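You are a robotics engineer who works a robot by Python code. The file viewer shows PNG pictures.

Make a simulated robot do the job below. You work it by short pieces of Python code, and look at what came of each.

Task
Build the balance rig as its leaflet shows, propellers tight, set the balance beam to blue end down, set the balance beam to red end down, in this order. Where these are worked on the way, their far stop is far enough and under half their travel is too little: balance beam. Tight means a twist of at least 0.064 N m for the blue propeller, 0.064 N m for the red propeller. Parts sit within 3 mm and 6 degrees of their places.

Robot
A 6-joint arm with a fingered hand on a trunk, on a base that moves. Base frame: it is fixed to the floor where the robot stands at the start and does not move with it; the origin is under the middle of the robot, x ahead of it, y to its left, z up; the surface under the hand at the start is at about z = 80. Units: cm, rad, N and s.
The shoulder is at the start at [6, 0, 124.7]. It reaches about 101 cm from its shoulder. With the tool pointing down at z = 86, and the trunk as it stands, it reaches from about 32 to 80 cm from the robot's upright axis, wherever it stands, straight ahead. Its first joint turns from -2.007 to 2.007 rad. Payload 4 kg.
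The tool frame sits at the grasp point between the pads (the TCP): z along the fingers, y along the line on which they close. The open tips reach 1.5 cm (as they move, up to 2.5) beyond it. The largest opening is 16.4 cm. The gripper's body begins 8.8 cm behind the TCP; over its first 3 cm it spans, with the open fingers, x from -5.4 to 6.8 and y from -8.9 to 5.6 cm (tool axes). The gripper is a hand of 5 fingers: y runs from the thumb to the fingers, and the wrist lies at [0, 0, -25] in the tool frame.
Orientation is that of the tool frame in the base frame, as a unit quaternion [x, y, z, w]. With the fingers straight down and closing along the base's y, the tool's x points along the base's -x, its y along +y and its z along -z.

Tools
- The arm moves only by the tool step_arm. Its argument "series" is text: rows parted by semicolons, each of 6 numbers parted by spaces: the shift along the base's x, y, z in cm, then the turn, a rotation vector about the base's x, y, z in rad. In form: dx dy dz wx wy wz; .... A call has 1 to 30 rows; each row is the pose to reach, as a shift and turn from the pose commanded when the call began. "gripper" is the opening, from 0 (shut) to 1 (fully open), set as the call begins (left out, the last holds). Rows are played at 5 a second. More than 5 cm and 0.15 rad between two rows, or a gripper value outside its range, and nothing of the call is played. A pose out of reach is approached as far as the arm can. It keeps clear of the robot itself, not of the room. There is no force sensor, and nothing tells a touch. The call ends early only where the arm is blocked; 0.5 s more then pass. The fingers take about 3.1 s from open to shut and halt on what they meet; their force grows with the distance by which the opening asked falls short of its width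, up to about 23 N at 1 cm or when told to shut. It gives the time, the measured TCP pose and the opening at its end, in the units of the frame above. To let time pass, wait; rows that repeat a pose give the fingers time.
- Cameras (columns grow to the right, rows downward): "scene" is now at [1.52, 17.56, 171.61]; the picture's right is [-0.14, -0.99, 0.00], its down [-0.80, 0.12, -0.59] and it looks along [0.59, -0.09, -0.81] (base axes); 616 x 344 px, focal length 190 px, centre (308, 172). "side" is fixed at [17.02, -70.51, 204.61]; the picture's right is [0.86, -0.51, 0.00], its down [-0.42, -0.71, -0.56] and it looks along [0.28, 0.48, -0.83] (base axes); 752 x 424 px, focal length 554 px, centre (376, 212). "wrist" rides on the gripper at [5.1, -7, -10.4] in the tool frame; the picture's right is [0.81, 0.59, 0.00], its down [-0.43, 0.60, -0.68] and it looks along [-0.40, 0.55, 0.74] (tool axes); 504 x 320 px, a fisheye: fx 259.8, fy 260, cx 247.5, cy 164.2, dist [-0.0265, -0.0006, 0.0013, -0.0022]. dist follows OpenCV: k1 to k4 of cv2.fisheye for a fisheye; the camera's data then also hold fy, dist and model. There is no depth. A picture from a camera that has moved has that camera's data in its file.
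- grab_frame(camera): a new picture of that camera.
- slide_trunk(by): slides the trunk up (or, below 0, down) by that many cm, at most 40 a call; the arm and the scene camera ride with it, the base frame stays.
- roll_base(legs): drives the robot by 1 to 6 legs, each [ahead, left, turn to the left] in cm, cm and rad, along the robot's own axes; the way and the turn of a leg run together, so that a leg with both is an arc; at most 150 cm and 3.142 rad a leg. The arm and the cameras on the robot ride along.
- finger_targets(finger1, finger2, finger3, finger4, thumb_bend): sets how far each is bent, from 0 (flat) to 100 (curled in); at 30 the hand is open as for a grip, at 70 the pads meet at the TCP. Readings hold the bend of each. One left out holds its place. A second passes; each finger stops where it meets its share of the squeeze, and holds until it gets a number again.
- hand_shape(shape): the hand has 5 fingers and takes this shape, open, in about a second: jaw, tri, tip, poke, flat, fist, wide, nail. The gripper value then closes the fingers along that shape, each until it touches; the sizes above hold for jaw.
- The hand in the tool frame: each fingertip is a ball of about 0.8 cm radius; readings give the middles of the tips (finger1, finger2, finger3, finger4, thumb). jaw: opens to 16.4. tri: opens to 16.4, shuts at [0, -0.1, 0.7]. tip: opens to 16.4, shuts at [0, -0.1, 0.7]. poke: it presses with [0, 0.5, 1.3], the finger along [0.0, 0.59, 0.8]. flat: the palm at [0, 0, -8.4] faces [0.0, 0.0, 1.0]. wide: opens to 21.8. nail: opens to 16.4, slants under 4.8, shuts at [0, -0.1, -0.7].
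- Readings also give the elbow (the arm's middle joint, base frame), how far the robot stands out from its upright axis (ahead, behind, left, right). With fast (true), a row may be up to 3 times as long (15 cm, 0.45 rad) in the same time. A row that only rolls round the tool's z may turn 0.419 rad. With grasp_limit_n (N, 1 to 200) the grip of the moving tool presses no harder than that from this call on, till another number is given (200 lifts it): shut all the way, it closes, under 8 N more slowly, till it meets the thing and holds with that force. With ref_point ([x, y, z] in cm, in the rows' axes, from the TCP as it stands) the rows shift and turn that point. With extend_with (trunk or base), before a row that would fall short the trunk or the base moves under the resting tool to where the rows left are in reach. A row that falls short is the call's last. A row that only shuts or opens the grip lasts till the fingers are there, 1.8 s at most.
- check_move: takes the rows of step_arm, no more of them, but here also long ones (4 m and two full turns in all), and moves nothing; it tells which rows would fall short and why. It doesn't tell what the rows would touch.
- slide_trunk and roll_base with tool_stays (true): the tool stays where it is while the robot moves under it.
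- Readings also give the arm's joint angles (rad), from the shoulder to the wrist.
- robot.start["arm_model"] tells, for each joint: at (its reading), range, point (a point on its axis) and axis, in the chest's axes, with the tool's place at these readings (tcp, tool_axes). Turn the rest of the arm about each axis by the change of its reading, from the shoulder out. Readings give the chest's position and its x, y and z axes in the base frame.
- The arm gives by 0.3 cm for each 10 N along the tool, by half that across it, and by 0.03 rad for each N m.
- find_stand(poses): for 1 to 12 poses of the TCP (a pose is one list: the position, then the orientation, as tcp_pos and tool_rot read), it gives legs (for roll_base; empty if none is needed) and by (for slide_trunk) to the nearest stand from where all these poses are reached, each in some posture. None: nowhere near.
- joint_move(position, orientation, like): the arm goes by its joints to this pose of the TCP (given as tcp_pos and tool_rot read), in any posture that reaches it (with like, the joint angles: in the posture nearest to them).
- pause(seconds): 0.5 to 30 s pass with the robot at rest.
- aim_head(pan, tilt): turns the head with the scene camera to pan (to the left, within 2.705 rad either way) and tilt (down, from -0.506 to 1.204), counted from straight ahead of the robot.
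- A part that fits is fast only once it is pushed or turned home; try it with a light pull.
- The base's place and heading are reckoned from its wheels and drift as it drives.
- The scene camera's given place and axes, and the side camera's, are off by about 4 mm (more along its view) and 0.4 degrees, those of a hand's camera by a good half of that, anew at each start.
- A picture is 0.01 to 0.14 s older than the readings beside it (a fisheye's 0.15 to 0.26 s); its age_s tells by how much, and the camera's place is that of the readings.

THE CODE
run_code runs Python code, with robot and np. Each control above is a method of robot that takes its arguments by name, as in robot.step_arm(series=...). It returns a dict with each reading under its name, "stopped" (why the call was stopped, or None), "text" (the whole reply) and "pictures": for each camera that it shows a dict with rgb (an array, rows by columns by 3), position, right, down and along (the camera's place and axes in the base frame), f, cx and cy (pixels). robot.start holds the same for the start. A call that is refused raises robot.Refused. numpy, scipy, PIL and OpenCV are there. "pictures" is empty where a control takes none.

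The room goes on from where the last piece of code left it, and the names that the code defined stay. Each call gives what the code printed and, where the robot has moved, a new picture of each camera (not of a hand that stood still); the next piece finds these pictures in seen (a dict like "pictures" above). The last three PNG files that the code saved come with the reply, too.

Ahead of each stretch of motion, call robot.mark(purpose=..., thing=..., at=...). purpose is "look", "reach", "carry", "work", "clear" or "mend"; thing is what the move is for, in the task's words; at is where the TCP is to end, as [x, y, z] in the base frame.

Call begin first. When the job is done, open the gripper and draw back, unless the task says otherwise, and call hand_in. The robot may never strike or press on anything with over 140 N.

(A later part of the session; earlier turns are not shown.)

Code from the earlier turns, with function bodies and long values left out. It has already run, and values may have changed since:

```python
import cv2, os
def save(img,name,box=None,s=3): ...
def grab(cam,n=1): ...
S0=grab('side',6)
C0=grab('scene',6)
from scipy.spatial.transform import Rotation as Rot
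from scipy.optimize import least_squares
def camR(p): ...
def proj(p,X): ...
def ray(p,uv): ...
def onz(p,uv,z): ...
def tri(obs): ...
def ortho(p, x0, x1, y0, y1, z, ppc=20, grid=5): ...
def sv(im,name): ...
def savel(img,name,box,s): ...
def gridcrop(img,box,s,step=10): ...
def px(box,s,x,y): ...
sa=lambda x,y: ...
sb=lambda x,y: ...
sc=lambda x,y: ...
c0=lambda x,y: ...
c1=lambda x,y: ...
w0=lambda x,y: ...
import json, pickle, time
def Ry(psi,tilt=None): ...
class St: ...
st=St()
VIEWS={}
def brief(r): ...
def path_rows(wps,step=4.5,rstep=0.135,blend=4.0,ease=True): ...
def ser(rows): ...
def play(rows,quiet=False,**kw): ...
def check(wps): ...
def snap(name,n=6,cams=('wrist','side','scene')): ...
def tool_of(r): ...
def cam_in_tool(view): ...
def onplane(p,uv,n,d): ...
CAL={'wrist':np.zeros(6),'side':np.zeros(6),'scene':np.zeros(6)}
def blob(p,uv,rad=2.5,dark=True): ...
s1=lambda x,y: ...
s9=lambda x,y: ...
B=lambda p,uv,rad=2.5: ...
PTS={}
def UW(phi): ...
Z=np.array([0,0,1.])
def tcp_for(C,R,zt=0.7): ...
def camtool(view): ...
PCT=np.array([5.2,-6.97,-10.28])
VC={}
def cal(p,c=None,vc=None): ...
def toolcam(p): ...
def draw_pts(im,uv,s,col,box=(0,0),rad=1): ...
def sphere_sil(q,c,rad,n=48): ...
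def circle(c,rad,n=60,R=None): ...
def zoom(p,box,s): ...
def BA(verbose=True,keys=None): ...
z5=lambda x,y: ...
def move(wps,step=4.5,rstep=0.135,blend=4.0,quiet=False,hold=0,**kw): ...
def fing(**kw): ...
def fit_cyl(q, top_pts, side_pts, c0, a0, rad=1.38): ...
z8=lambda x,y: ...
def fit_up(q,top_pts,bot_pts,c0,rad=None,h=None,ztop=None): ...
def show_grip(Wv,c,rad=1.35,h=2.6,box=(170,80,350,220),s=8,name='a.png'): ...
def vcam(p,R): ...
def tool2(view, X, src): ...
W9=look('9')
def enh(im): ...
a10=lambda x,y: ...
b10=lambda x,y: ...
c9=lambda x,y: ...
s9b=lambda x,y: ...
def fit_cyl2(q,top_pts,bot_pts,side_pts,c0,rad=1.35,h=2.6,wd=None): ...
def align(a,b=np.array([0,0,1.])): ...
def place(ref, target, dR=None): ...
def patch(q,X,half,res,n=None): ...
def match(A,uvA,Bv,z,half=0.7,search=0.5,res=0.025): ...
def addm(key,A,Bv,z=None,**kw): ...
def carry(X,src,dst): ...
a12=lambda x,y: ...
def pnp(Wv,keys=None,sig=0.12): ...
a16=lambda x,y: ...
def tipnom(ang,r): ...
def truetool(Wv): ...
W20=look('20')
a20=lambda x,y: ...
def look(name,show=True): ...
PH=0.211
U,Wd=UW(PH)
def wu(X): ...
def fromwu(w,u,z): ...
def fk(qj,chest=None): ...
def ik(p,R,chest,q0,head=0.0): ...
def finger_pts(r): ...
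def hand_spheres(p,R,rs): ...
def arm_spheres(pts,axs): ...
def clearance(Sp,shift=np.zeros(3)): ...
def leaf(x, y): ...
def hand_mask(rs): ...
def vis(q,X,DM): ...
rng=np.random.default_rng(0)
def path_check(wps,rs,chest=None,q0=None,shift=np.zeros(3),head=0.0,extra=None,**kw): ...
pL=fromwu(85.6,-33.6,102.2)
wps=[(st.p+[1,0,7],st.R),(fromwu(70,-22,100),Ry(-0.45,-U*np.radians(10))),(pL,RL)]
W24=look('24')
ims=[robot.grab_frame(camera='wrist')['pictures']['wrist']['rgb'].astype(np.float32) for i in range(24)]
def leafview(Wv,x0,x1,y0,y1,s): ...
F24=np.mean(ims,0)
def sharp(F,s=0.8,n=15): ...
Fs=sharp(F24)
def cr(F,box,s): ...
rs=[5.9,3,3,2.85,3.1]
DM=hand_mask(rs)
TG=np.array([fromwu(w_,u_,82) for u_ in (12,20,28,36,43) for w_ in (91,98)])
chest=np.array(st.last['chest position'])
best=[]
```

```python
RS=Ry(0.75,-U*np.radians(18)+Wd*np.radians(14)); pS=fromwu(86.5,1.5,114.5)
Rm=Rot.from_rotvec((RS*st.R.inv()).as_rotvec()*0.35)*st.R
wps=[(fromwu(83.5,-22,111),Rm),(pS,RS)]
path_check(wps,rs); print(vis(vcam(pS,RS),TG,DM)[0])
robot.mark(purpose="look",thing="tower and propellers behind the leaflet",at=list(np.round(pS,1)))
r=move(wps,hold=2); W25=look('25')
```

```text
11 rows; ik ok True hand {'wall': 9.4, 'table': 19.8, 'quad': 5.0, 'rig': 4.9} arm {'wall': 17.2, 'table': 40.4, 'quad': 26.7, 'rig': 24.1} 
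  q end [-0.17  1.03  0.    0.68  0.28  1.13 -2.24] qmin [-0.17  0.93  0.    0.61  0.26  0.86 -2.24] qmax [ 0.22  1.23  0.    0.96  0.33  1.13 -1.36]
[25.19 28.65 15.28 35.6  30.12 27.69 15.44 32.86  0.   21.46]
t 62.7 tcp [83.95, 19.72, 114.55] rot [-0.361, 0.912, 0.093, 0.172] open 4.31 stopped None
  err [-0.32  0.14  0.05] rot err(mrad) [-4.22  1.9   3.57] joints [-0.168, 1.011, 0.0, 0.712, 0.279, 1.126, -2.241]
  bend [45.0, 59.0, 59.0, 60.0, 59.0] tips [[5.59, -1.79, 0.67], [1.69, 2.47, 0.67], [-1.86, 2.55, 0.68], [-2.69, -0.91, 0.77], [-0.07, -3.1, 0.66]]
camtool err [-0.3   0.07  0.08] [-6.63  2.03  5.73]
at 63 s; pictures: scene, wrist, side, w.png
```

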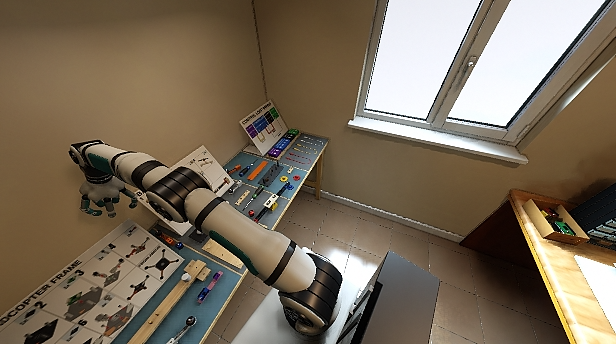

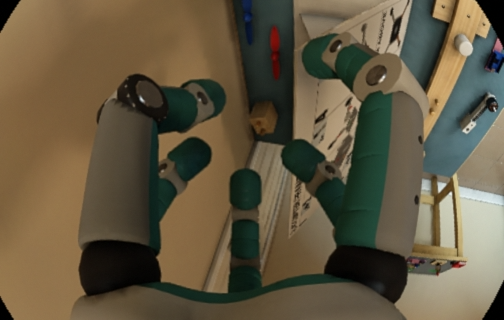

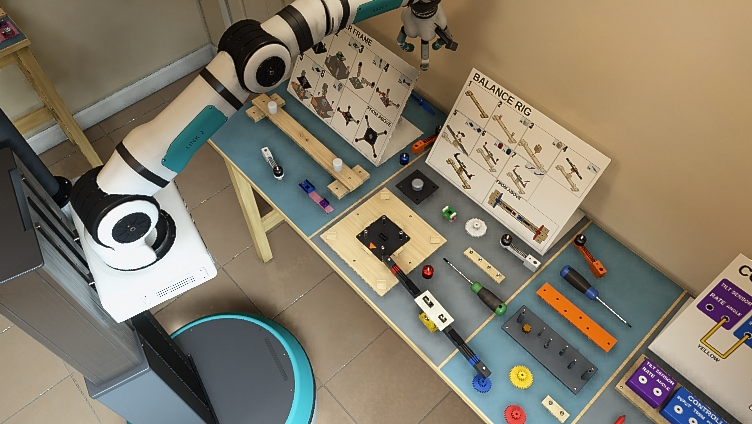

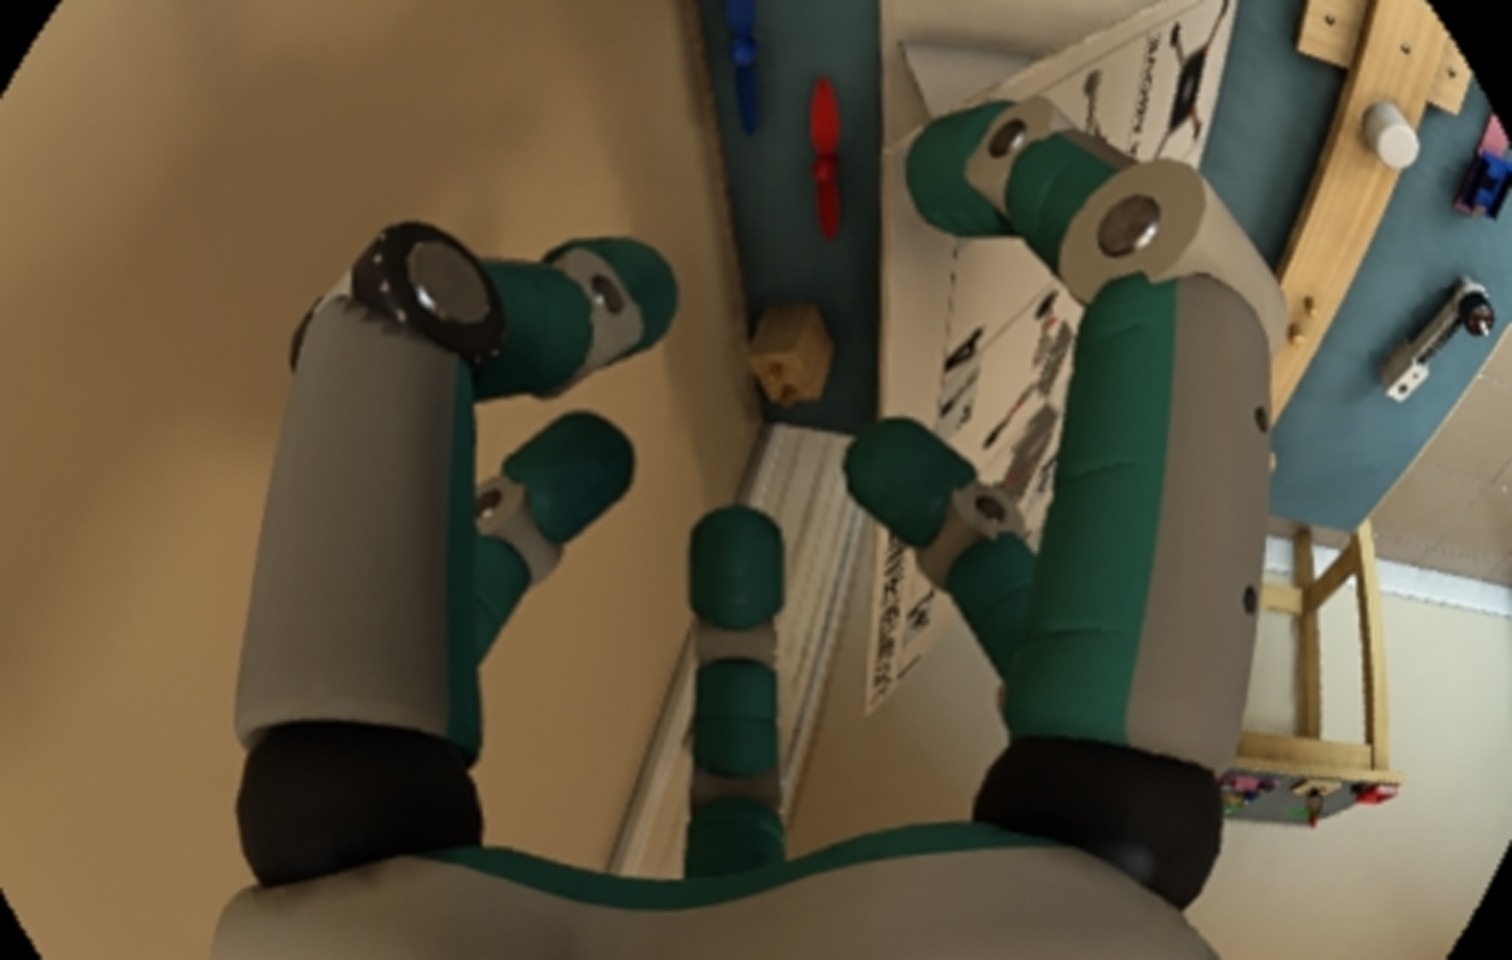

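```python
ims=[robot.grab_frame(camera='wrist')['pictures']['wrist']['rgb'].astype(np.float32) for i in range(16)]
W25['rgb']=np.clip(np.mean(ims,0)+0.5,0,255).astype(np.uint8)
sv(enh(zoom(W25,(235,90,300,150),16)),'a.png'); sv(enh(zoom(W25,(225,0,320,90),12)),'b.png')
addm('fRb',W9,W25,half=0.8); addm('fRm',W20,W25,half=0.8);addm('fRf',W20,W25,half=0.8)
pnp(W25,sig=0.08)
q=cal(W25)
print('blue hub',tri([(q,w0(744,52)),(cal(S0),sc(1155,510))]),wu(tri([(q,w0(744,52)),(cal(S0),sc(1155,510))])[0]))
for nm,uv,zz in [('red hub',(825,169),81),('red tip1',(823,77),80.5),('red tip2',(831,241),80.5),('blue tip',(753,135),80.5),('tower base',(795,330),80),('corner',(772,422),79.85),('back edge',(750,310),79.85),('back edge',(712,100),79.85),('wall line',(688,30),79.85)]:
    print(nm,wu(onz(q,w0(*uv),zz)))
```

```text
fRb [443.19   6.08] 0.81
fRm [468.3   15.47] 0.85
fRf [483.77  23.57] 0.89
pnp 3 [-0.01  0.01  0.04] [-1.52 -3.92  0.2 ] 0.1757098560669874
blue hub (array([93.08, 30.09, 80.62]), [array([0.1, 0.2]), array([0.1, 0. ])]) [97.32  9.93 80.62]
red hub [92.87 17.96 81.  ]
red tip1 [92.71 11.5  80.5 ]
red tip2 [92.89 24.28 80.5 ]
blue tip [97.53 16.01 80.5 ]
tower base [96.32 34.12 80.  ]
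corner [99.46 46.76 79.85]
back edge [99.91 32.66 79.85]
back edge [100.18  13.8   79.85]
wall line [100.95   8.66  79.85]
at 63 s; pictures: a.png, b.png
```

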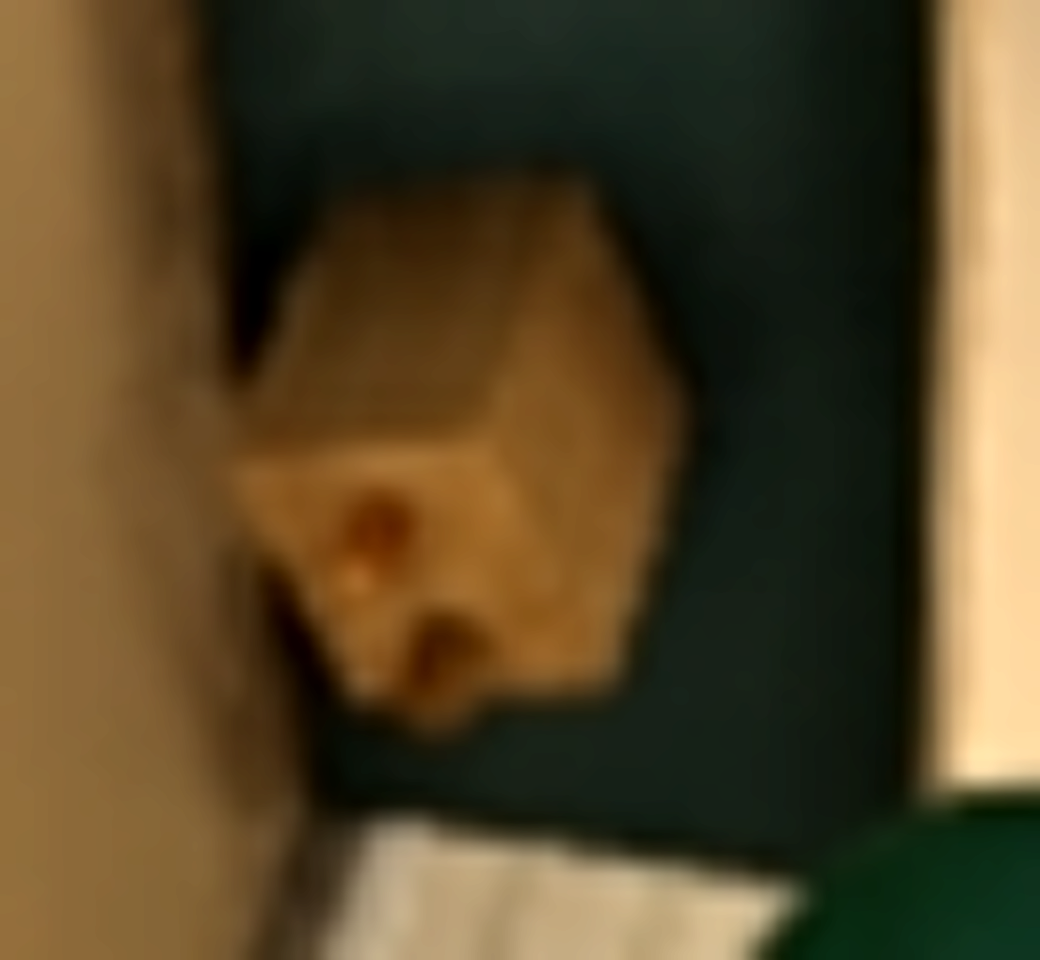

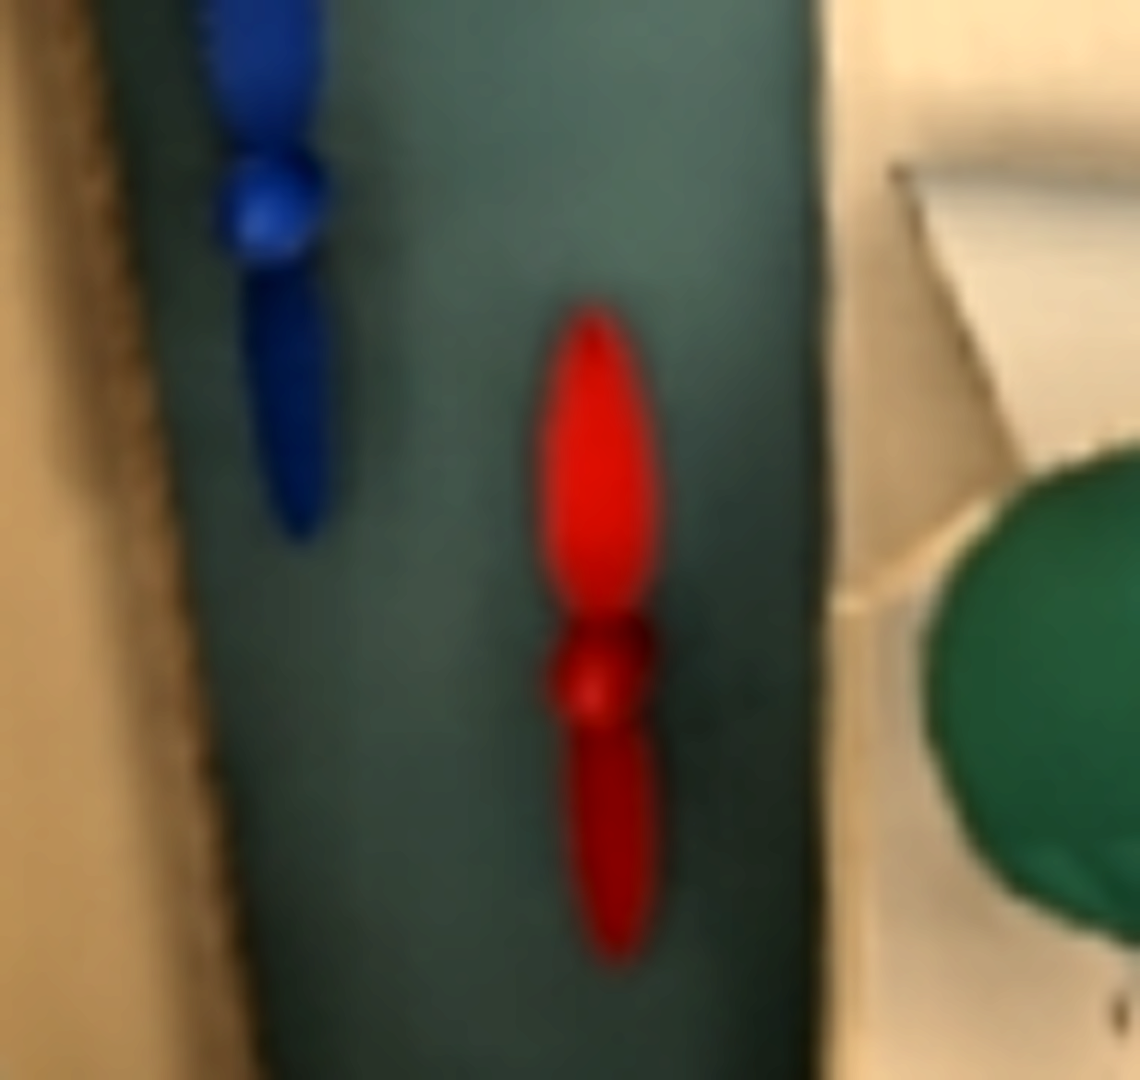

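```python
t25=lambda x,y:px((235,90),16,x,y)
def boxpts(x,z0=79.9):
    w_,u_,yaw,a_,b_,h_=x; c=fromwu(w_,u_,z0); e1=Rot.from_rotvec([0,0,yaw]).apply(U); e2=Rot.from_rotvec([0,0,yaw]).apply(Wd)
    return {(i,j,k):c+i*a_/2*e1+j*b_/2*e2+k*h_*Z for i in(-1,1) for j in(-1,1) for k in(0,1)}
ob={(-1,1,1):(228,465),(-1,-1,1):(490,440),(1,-1,1):(618,690),(1,1,1):(355,705),(-1,1,0):(335,192),(-1,-1,0):(585,170),(1,-1,0):(697,400)}
s=least_squares(lambda x:np.concatenate([proj(q,boxpts(x)[k])[0]-t25(*uv) for k,uv in ob.items()]),[96,35,0.3,4.5,3.5,5]); TW=s.x; print(TW,np.abs(s.fun).max())
sv(np.hstack([gridcrop(W25['rgb'],(190,120,310,300),5,10),gridcrop(np.pad(C0['rgb'],((0,0),(0,0),(0,0))),(60,0,240,180),5,20)]),'a.png')
sv(gridcrop(VIEWS['25']['side']['rgb'],(180,0,400,110),6,20),'b.png')
```

```text
[95.72 33.69  0.3   4.89  4.03  5.63] 0.3900653707733852
at 63 s; pictures: a.png, b.png
```

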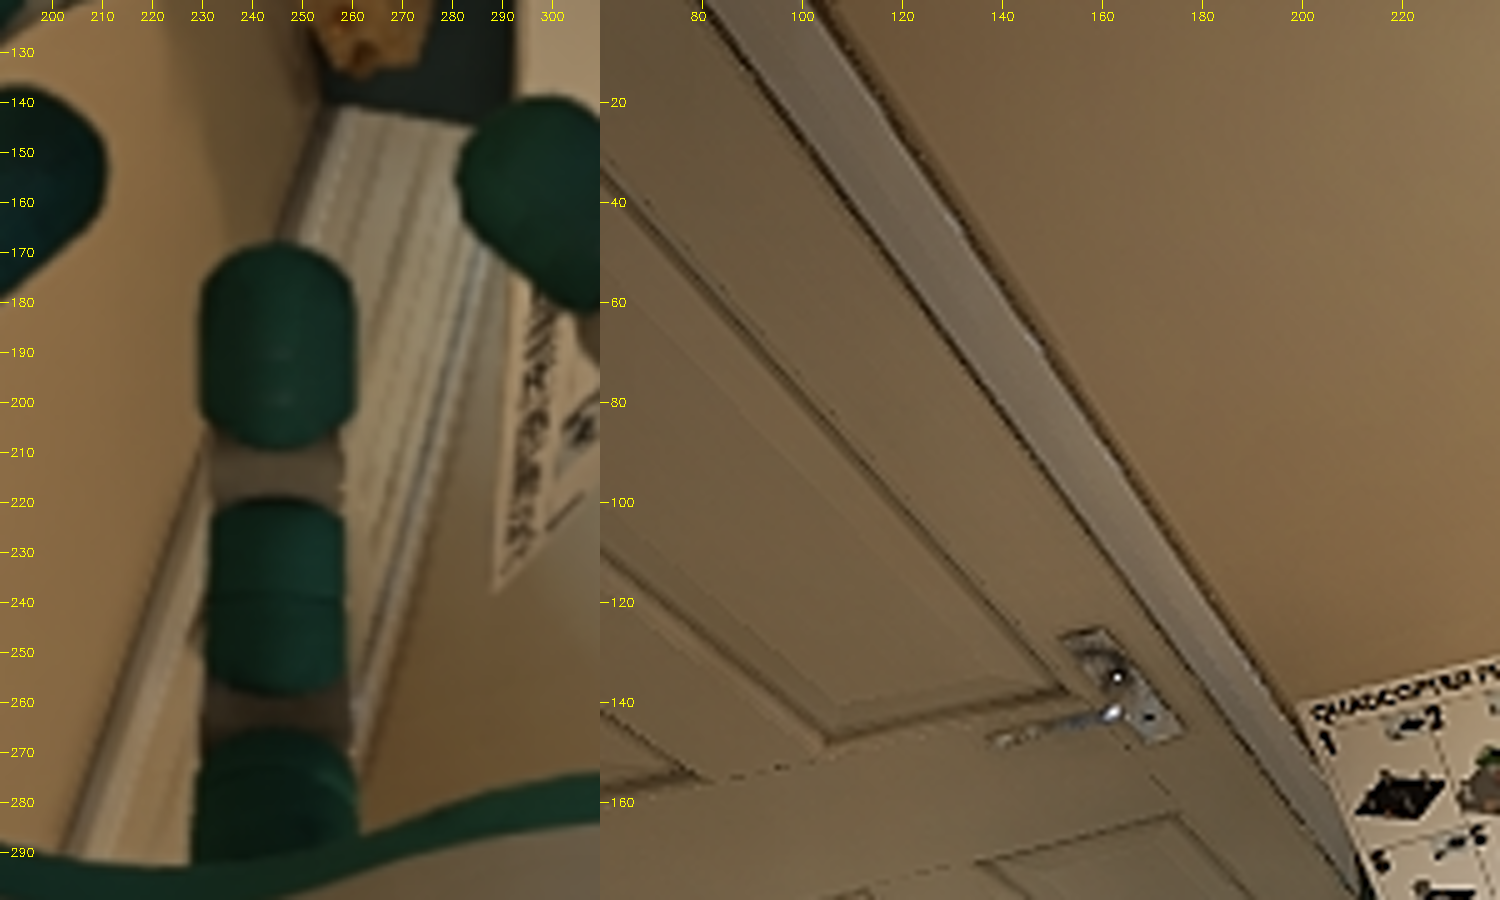

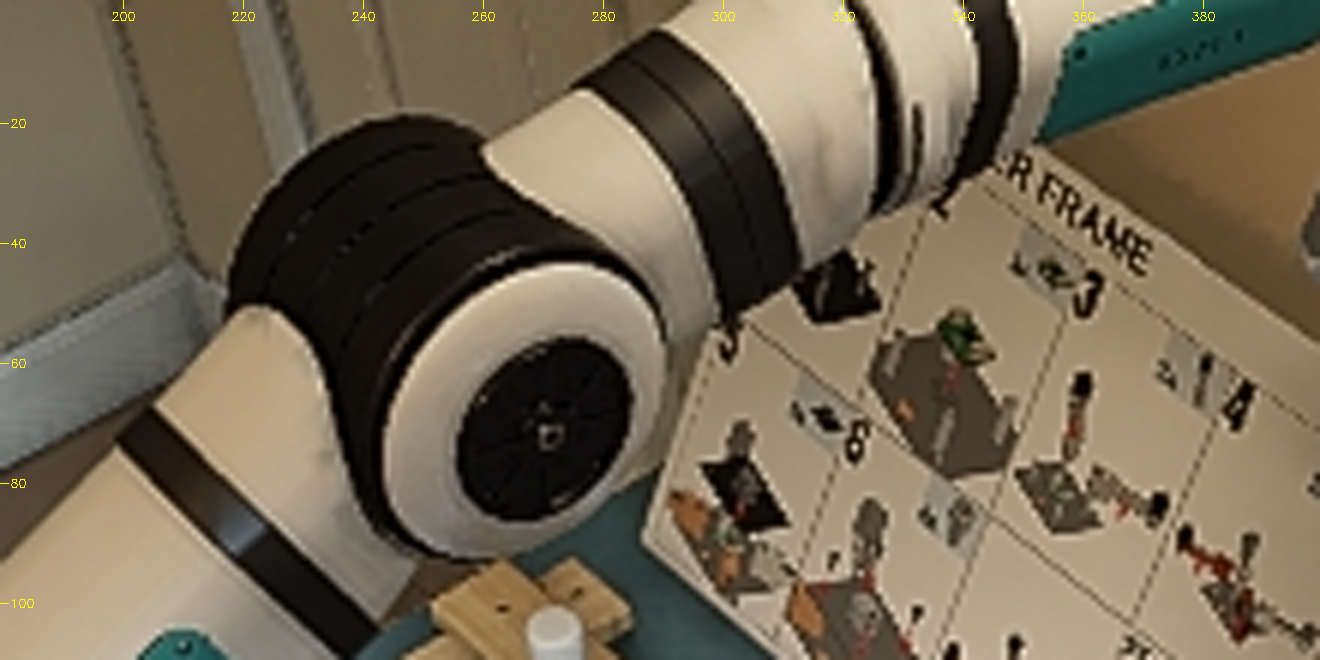

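```python
def vline(obs):
    A=[];b=[]
    for p,uv in obs:
        d=ray(p,uv); n=np.array([-d[1],d[0]]); n/=np.linalg.norm(n); A.append(n); b.append(n@p['position'][:2])
    x=np.linalg.lstsq(np.array(A),np.array(b),rcond=None)[0]; return wu([*x,0]),np.array(A)@x-b
print(vline([(q,(251.5,145)),(q,(244,168)),(q,(225,220)),(q,(202,288)),(cal(C0),(106.5,0)),(cal(C0),(150,63)),(cal(C0),(202,139))]))
print(wu(q['position']))
B_=boxpts(TW); print({k:wu(X).round(1).tolist() for k,X in B_.items() if k[2]==1})
# skirting / floor line at the right end of the bench
C9=cal(VIEWS['9']['scene']); print('room corner',[wu(onz(C9,px((190,80),7,*p),0)) for p in [(770,770),(1100,880)]])
print('floor line left',[wu(onz(cal(S0),p,0)) for p in [(213,52),(205,62),(180,77)]])
```

```text
(array([100.25,  46.58,   0.  ]), array([ 0.13, -0.04,  0.08, -0.13, -1.03, -0.25,  1.27]))
[ 82.48  -9.13 122.05]
{(-1, -1, 1): [94.5, 30.8, 85.5], (-1, 1, 1): [98.4, 32.0, 85.5], (1, -1, 1): [93.1, 35.4, 85.5], (1, 1, 1): [96.9, 36.6, 85.5]}
room corner [array([  70.62, -124.18,    0.  ]), array([  12.4 , -124.18,    0.  ])]
floor line left [array([101.95, 167.92,   0.  ]), array([ 94.22, 163.97,   0.  ]), array([ 77.96, 162.92,   0.  ])]
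at 63 s; pictures: none, as the robot has not moved
```

```python
WALL=100.5
e1=Rot.from_rotvec([0,0,TW[2]]).apply(U); peg=fromwu(TW[0],TW[1],79.9+TW[5])+1.31*e1; print(wu(peg))
for stand in [(26,8),(28,10),(30,10)]:
  for tilt in (6,9,12):
    RT=Ry(PH+TW[2]+np.radians(36.8),-U*np.radians(tilt)); g=tcp_for(peg+[0,0,0.95],RT)
    ch=fromwu(*stand,124.75); qj,ok,pts,axs=ik(g,RT,ch,[-0.5,1,0,1,0,0.8,-2.2])
    print(stand,tilt,ok,qj,clearance(hand_spheres(g,RT,[1.9]*5)),clearance(arm_spheres(pts,axs)))
print(fromwu(28,10,0))
```

```text
[95.33 34.94 85.53]
(26, 8) 6 True [-0.65  1.16  0.    1.12 -0.06  0.77 -2.04] {'wall': 0.4, 'table': 5.5, 'quad': 3.8, 'rig': 32.2} {'wall': 1.8, 'table': 27.1, 'quad': 3.7, 'rig': 36.0}
(26, 8) 9 True [-0.65  1.13  0.    1.19 -0.11  0.69 -2.  ] {'wall': 0.6, 'table': 5.4, 'quad': 2.7, 'rig': 32.2} {'wall': 3.1, 'table': 26.8, 'quad': 2.4, 'rig': 36.2}
(26, 8) 12 True [-0.66  1.1   0.    1.25 -0.16  0.61 -1.94] {'wall': 0.9, 'table': 5.3, 'quad': 1.5, 'rig': 32.1} {'wall': 4.3, 'table': 26.5, 'quad': 1.2, 'rig': 36.3}
(28, 10) 6 True [-0.63  1.09  0.    1.26 -0.07  0.69 -2.05] {'wall': 0.4, 'table': 5.5, 'quad': 3.8, 'rig': 32.2} {'wall': 1.9, 'table': 27.1, 'quad': 3.7, 'rig': 36.0}
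(28, 10) 9 True [-0.64  1.06  0.    1.32 -0.11  0.62 -2.  ] {'wall': 0.6, 'table': 5.4, 'quad': 2.7, 'rig': 32.2} {'wall': 3.1, 'table': 26.8, 'quad': 2.5, 'rig': 36.2}
(28, 10) 12 True [-0.65  1.04  0.    1.38 -0.17  0.54 -1.94] {'wall': 0.9, 'table': 5.3, 'quad': 1.5, 'rig': 32.1} {'wall': 4.3, 'table': 26.5, 'quad': 1.2, 'rig': 36.3}
(30, 10) 6 True [-0.64  1.04  0.    1.35 -0.07  0.65 -2.03] {'wall': 0.4, 'table': 5.5, 'quad': 3.8, 'rig': 32.2} {'wall': 1.8, 'table': 27.1, 'quad': 3.7, 'rig': 36.1}
(30, 10) 9 True [-0.65  1.02  0.    1.41 -0.12  0.57 -1.98] {'wall': 0.6, 'table': 5.4, 'quad': 2.7, 'rig': 32.2} {'wall': 3.1, 'table': 26.8, 'quad': 2.4, 'rig': 36.2}
(30, 10) 12 True [-0.66  1.    0.    1.46 -0.19  0.5  -1.91] {'wall': 0.9, 'table': 5.3, 'quad': 1.5, 'rig': 32.1} {'wall': 4.3, 'table': 26.5, 'quad': 1.2, 'rig': 36.4}
[25.28 15.64  0.  ]
at 63 s; pictures: none, as the robot has not moved
```

```python
import copy
def save_state():
    pickle.dump(dict(VIEWS=VIEWS,PTS=PTS,CAL=CAL,VC=VC),open('state.pkl','wb'))
save_state()
tgt=fromwu(26,8,0); r0=st.last; print(r0['robot x, y, heading'])
robot.mark(purpose="reach",thing="tower",at=list(np.round(peg+[0,0,1.6],1)))
r=robot.roll_base(legs=[[float(tgt[0]),float(tgt[1]),0.0]],tool_stays=True); st.last=r; print(r['text']); brief(r)
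```

```text
[-0.11, -0.36, -0.001]
time: 68.6
tcp_pos: [83.73, 19.51, 114.53]
tool_rot: [-0.36, 0.912, 0.093, 0.173]
opening: 4.31
shape: fingers
bend: [45.0, 59.0, 59.0, 60.0, 59.0]
fingertips: [[5.59, -1.79, 0.67], [1.69, 2.47, 0.67], [-1.86, 2.55, 0.68], [-2.69, -0.91, 0.77], [-0.07, -3.1, 0.66]]
joint angles: [0.023, 0.251, 0.0, 1.934, 0.456, 0.754, -2.651]
elbow: [42.13, 12.8, 157.73]
trunk travel left (down, up): [-77.5, 21.5]
robot x, y, heading: [23.74, 13.4, 0.001]
stands out: [65.8, 34.3, 31.9, 31.9]
chest position: [23.75, 13.34, 124.71]
chest axes: [[1.0, -0.0017, -0.0013], [0.0017, 1.0, -0.0007], [0.0013, 0.0007, 1.0]]
head pan, tilt: [-0.949, 0.75]
t 68.6 tcp [83.73, 19.51, 114.53] rot [-0.36, 0.912, 0.093, 0.173] open 4.31 stopped None
  err [-0.54 -0.07  0.03] rot err(mrad) [-3.16  0.26  1.55] joints [0.023, 0.251, 0.0, 1.934, 0.456, 0.754, -2.651]
  bend [45.0, 59.0, 59.0, 60.0, 59.0] tips [[5.59, -1.79, 0.67], [1.69, 2.47, 0.67], [-1.86, 2.55, 0.68], [-2.69, -0.91, 0.77], [-0.07, -3.1, 0.66]]
at 69 s; pictures: scene, wrist, side
```

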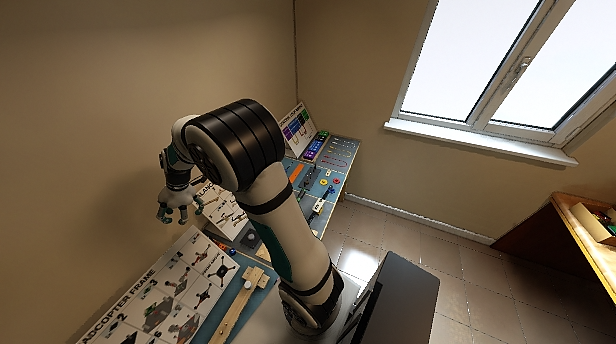

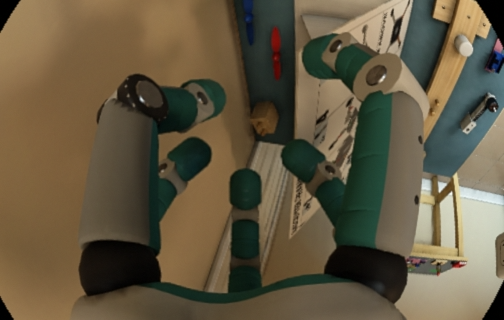

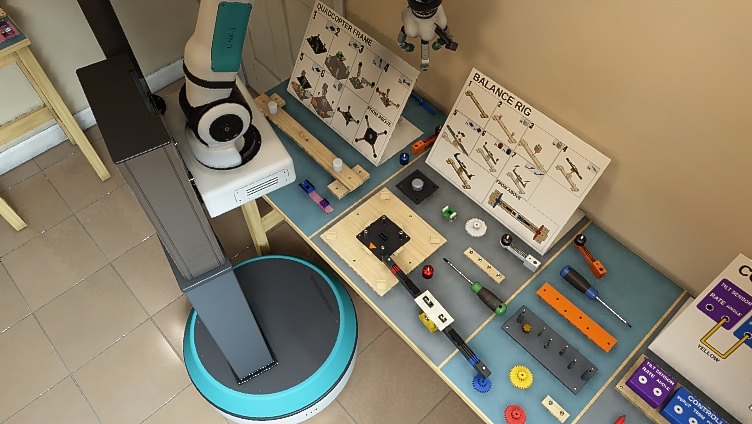

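```python
def look(name,show=True,n=8,cmd=True):
    v=snap(name,n=n); v['cmd']=(st.p.copy(),st.R); t,Rt=camtool(v); print('camtool err',t-st.p,1000*(Rt*st.R.inv()).as_rotvec())
    p=v['wrist']; p['given']=p['position'].copy()
    if cmd: p['position']=st.p+Rt.apply(PCT)
    if show: save(p['rgb'],'w.png',None,3)
    return p
def reg(A,Bv,pts,half=1.0,search=1.2,sig=0.5,minc=0.85):
    # pts: (pixel in A, z); registers Bv against A
    X=[];uv=[]
    for uvA,zz in pts:
        u2,sc_=match(A,uvA,Bv,zz,half=half,search=search,res=half/24)
        if sc_>minc: X.append(onz(cal(A),uvA,zz)); uv.append(u2)
    return pnpx(Bv,X,uv,sig)
def pnpx(Bv,X,uv,sig=0.3,rsig=0.003):
    X=np.array(X); uv=np.array(uv)
    f=lambda x:np.r_[((proj(cal(Bv,vc=x),X)-uv)/0.3).ravel(),x/np.r_[[sig]*3,[rsig]*3]]
    s=least_squares(f,np.zeros(6),loss='soft_l1'); VC[Bv['name']]=s.x
    t,Rt=truetool(Bv); print('reg',len(X),'res',np.round(np.linalg.norm(s.fun[:-6].reshape(-1,2),axis=1)*0.3,1),'true-cmd',t-VIEWS[Bv['name']]['cmd'][0],1000*(Rt*VIEWS[Bv['name']]['cmd'][1].inv()).as_rotvec())
    return t,Rt
r=robot.pause(seconds=0.5); st.last=r
W26=look('26',False)
print('before',truetool(W25)[0]-st.p)
t,Rt=reg(W25,W26,[(w0(744,52),80.6),(w0(825,169),81),(w0(823,77),80.5),(w0(831,241),80.5),(w0(1330,19),81.3),(w0(1406,48),82.7),(w0(1452,72),81.3),(w0(1405,382),82),(w0(1300,320),83),(w0(785,375),85.5),(w0(868,712),106.5),(w0(1355,530),79.85)],half=1.5)
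```

```text
camtool err [-0.44 -0.1   0.14] [-4.61  3.97  3.14]
before [-0.25  0.13  0.1 ]
reg 12 res [0.1 0.2 0.2 0.2 0.1 0.2 0.1 0.1 0.3 0.2 0.7 0.2] true-cmd [-0.15  0.02  0.14] [-4.48  1.38  0.77]
at 69 s; pictures: scene, wrist, side
```

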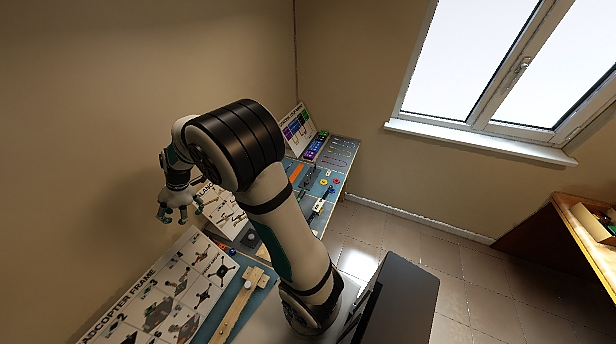

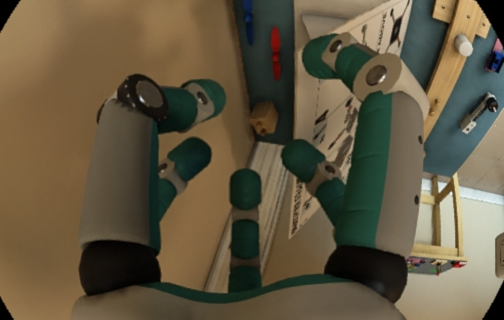

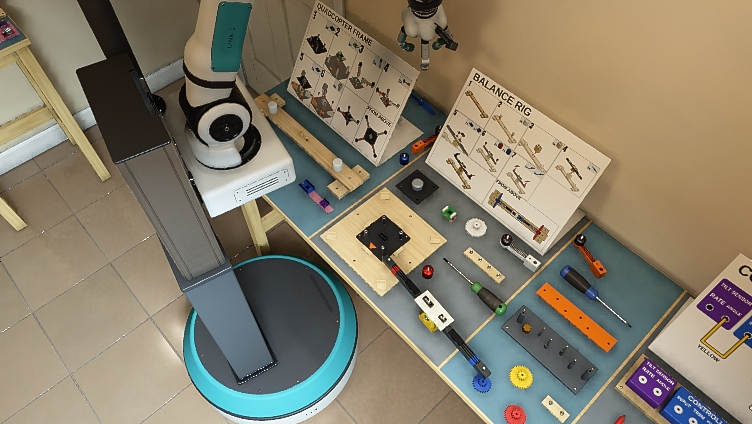

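```python
RT=Ry(PH+TW[2]+np.radians(36.8),-U*np.radians(7)); g=tcp_for(peg+[0,0,0.95],RT); up=-RT.apply([0,0,1.])
print(clearance(hand_spheres(st.p,st.R,[9]*5)))
wps=[(fromwu(89.5,20,116),RT),(fromwu(93.3,32,112),RT),(g+up*9-0.5*Wd,RT)]
path_check(wps[:1],[9]*5); path_check(wps,[2.2]*5)
r=robot.hand_shape(shape='jaw'); st.last=r; brief(r)
rows=path_rows(wps,step=3.0,rstep=0.1); print(len(rows),[wu(p).round(1).tolist() for p,R in rows])
for i,(p,R) in enumerate(rows):
    rr_=max(2.2,9-8.2/3.1*max(0,(i+1)*0.2-0.4)); print(round(rr_,1),clearance(hand_spheres(p,R,[rr_]*5)))
```

```text
{'wall': 4.6, 'table': 29.7, 'quad': 6.3, 'rig': 7.6}
6 rows; ik ok True hand {'wall': 2.8, 'table': 30.1, 'quad': 4.6, 'rig': 8.2} arm {'wall': 8.5, 'table': 52.5, 'quad': 26.6, 'rig': 30.4} 
  q end [-0.45  0.43  0.    1.6  -0.03  1.   -2.26] qmin [-0.45  0.27  0.    1.6  -0.03  0.76 -2.59] qmax [-0.03  0.43  0.    1.9   0.39  1.   -2.26]
12 rows; ik ok True hand {'wall': 1.9, 'table': 14.4, 'quad': 1.8, 'rig': 13.6} arm {'wall': 3.9, 'table': 35.9, 'quad': 10.0, 'rig': 30.5} 
  q end [-0.66  0.94  0.    1.28 -0.07  0.81 -2.02] qmin [-0.66  0.28  0.    1.28 -0.07  0.76 -2.58] qmax [-0.04  0.94  0.    1.9   0.38  1.02 -2.02]
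t 70.0 tcp [83.75, 19.52, 114.54] rot [-0.36, 0.912, 0.093, 0.173] open 15.87 stopped None
  err [-0.52 -0.06  0.04] rot err(mrad) [-3.16  0.26  1.55] joints [0.023, 0.253, 0.0, 1.932, 0.454, 0.756, -2.649]
  bend [30.0, 31.0, 30.0, 31.0, 31.0] tips [[8.49, -2.79, 0.64], [5.2, 7.15, 0.63], [-5.22, 7.17, 0.71], [-8.38, -2.75, 0.65], [0.04, -8.91, 0.68]]
17 [[86.8, 3.1, 114.6], [87.2, 6.0, 114.9], [87.7, 8.9, 115.1], [88.2, 11.8, 115.3], [88.6, 14.7, 115.6], [89.1, 17.6, 115.7], [89.8, 20.5, 115.5], [90.5, 23.3, 114.9], [91.4, 26.0, 114.0], [92.2, 28.7, 113.1], [93.0, 31.1, 111.6], [93.3, 32.5, 109.0], [93.4, 33.1, 106.1], [93.5, 33.6, 103.2], [93.6, 34.2, 100.3], [93.6, 34.7, 97.4], [93.6, 34.9, 96.1]]
9.0 {'wall': 4.4, 'table': 30.0, 'quad': 5.4, 'rig': 8.0}
9.0 {'wall': 4.0, 'table': 30.7, 'quad': 4.6, 'rig': 9.7}
8.5 {'wall': 4.1, 'table': 31.6, 'quad': 4.9, 'rig': 12.4}
7.9 {'wall': 4.3, 'table': 32.3, 'quad': 5.6, 'rig': 15.4}
7.4 {'wall': 4.5, 'table': 33.0, 'quad': 6.4, 'rig': 18.7}
6.9 {'wall': 4.6, 'table': 33.3, 'quad': 6.9, 'rig': 21.6}
6.4 {'wall': 4.3, 'table': 33.3, 'quad': 6.6, 'rig': 24.0}
5.8 {'wall': 3.6, 'table': 32.7, 'quad': 6.0, 'rig': 26.5}
5.3 {'wall': 2.8, 'table': 31.9, 'quad': 5.3, 'rig': 29.0}
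4.8 {'wall': 2.1, 'table': 31.1, 'quad': 5.0, 'rig': 31.0}
4.2 {'wall': 1.6, 'table': 29.6, 'quad': 4.6, 'rig': 32.3}
3.7 {'wall': 1.4, 'table': 27.1, 'quad': 4.0, 'rig': 32.4}
3.2 {'wall': 1.5, 'table': 24.3, 'quad': 2.3, 'rig': 31.9}
2.7 {'wall': 1.7, 'table': 21.4, 'quad': 1.4, 'rig': 31.6}
2.2 {'wall': 2.0, 'table': 18.6, 'quad': 2.0, 'rig': 31.6}
2.2 {'wall': 1.9, 'table': 15.7, 'quad': 1.8, 'rig': 31.8}
2.2 {'wall': 1.9, 'table': 14.4, 'quad': 1.8, 'rig': 32.0}
at 70 s; pictures: scene, wrist, side
```

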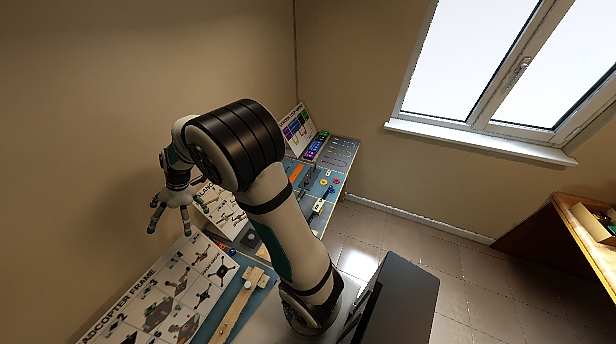

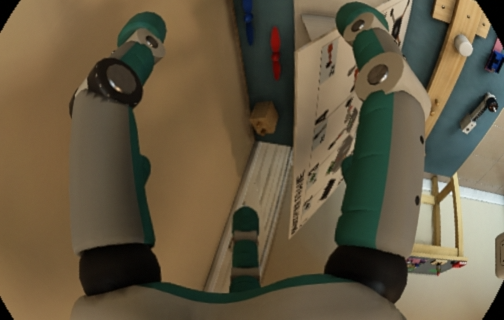

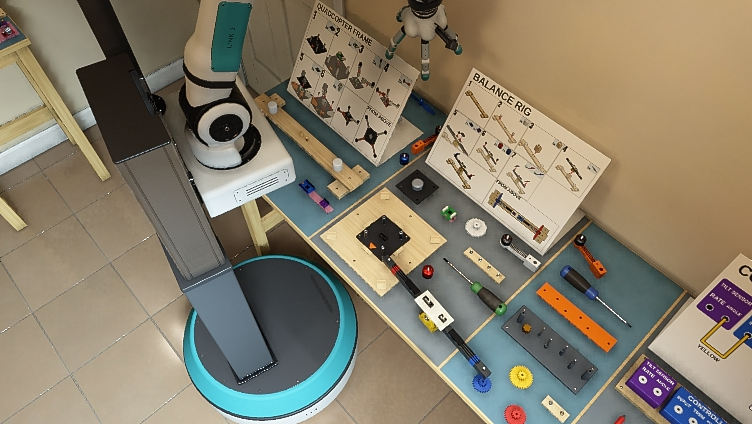

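```python
r=move([(fromwu(89.3,19,115.5),RT),(fromwu(92.6,30,111.5),RT)],step=2.8,rstep=0.1,hold=2,gripper=0.16)
W27=look('27',n=16)
sv(enh(zoom(W27,(180,0,340,130),9)),'a.png')
```

```text
t 73.3 tcp [83.84, 48.69, 111.44] rot [-0.545, 0.836, -0.021, 0.054] open 2.78 stopped None
  err [-0.42 -0.04 -0.06] rot err(mrad) [-1.64  5.98 -1.12] joints [-0.595, 0.623, 0.0, 1.41, -0.051, 0.997, -2.108]
  bend [64.0, 64.0, 64.0, 64.0, 63.0] tips [[1.91, -0.59, 0.58], [1.25, 1.68, 0.66], [-1.15, 1.74, 0.55], [-1.97, -0.67, 0.64], [-0.07, -2.24, 0.59]]
camtool err [-0.42  0.05 -0.  ] [0.07 2.91 0.48]
at 73 s; pictures: scene, wrist, side, w.png, a.png
```

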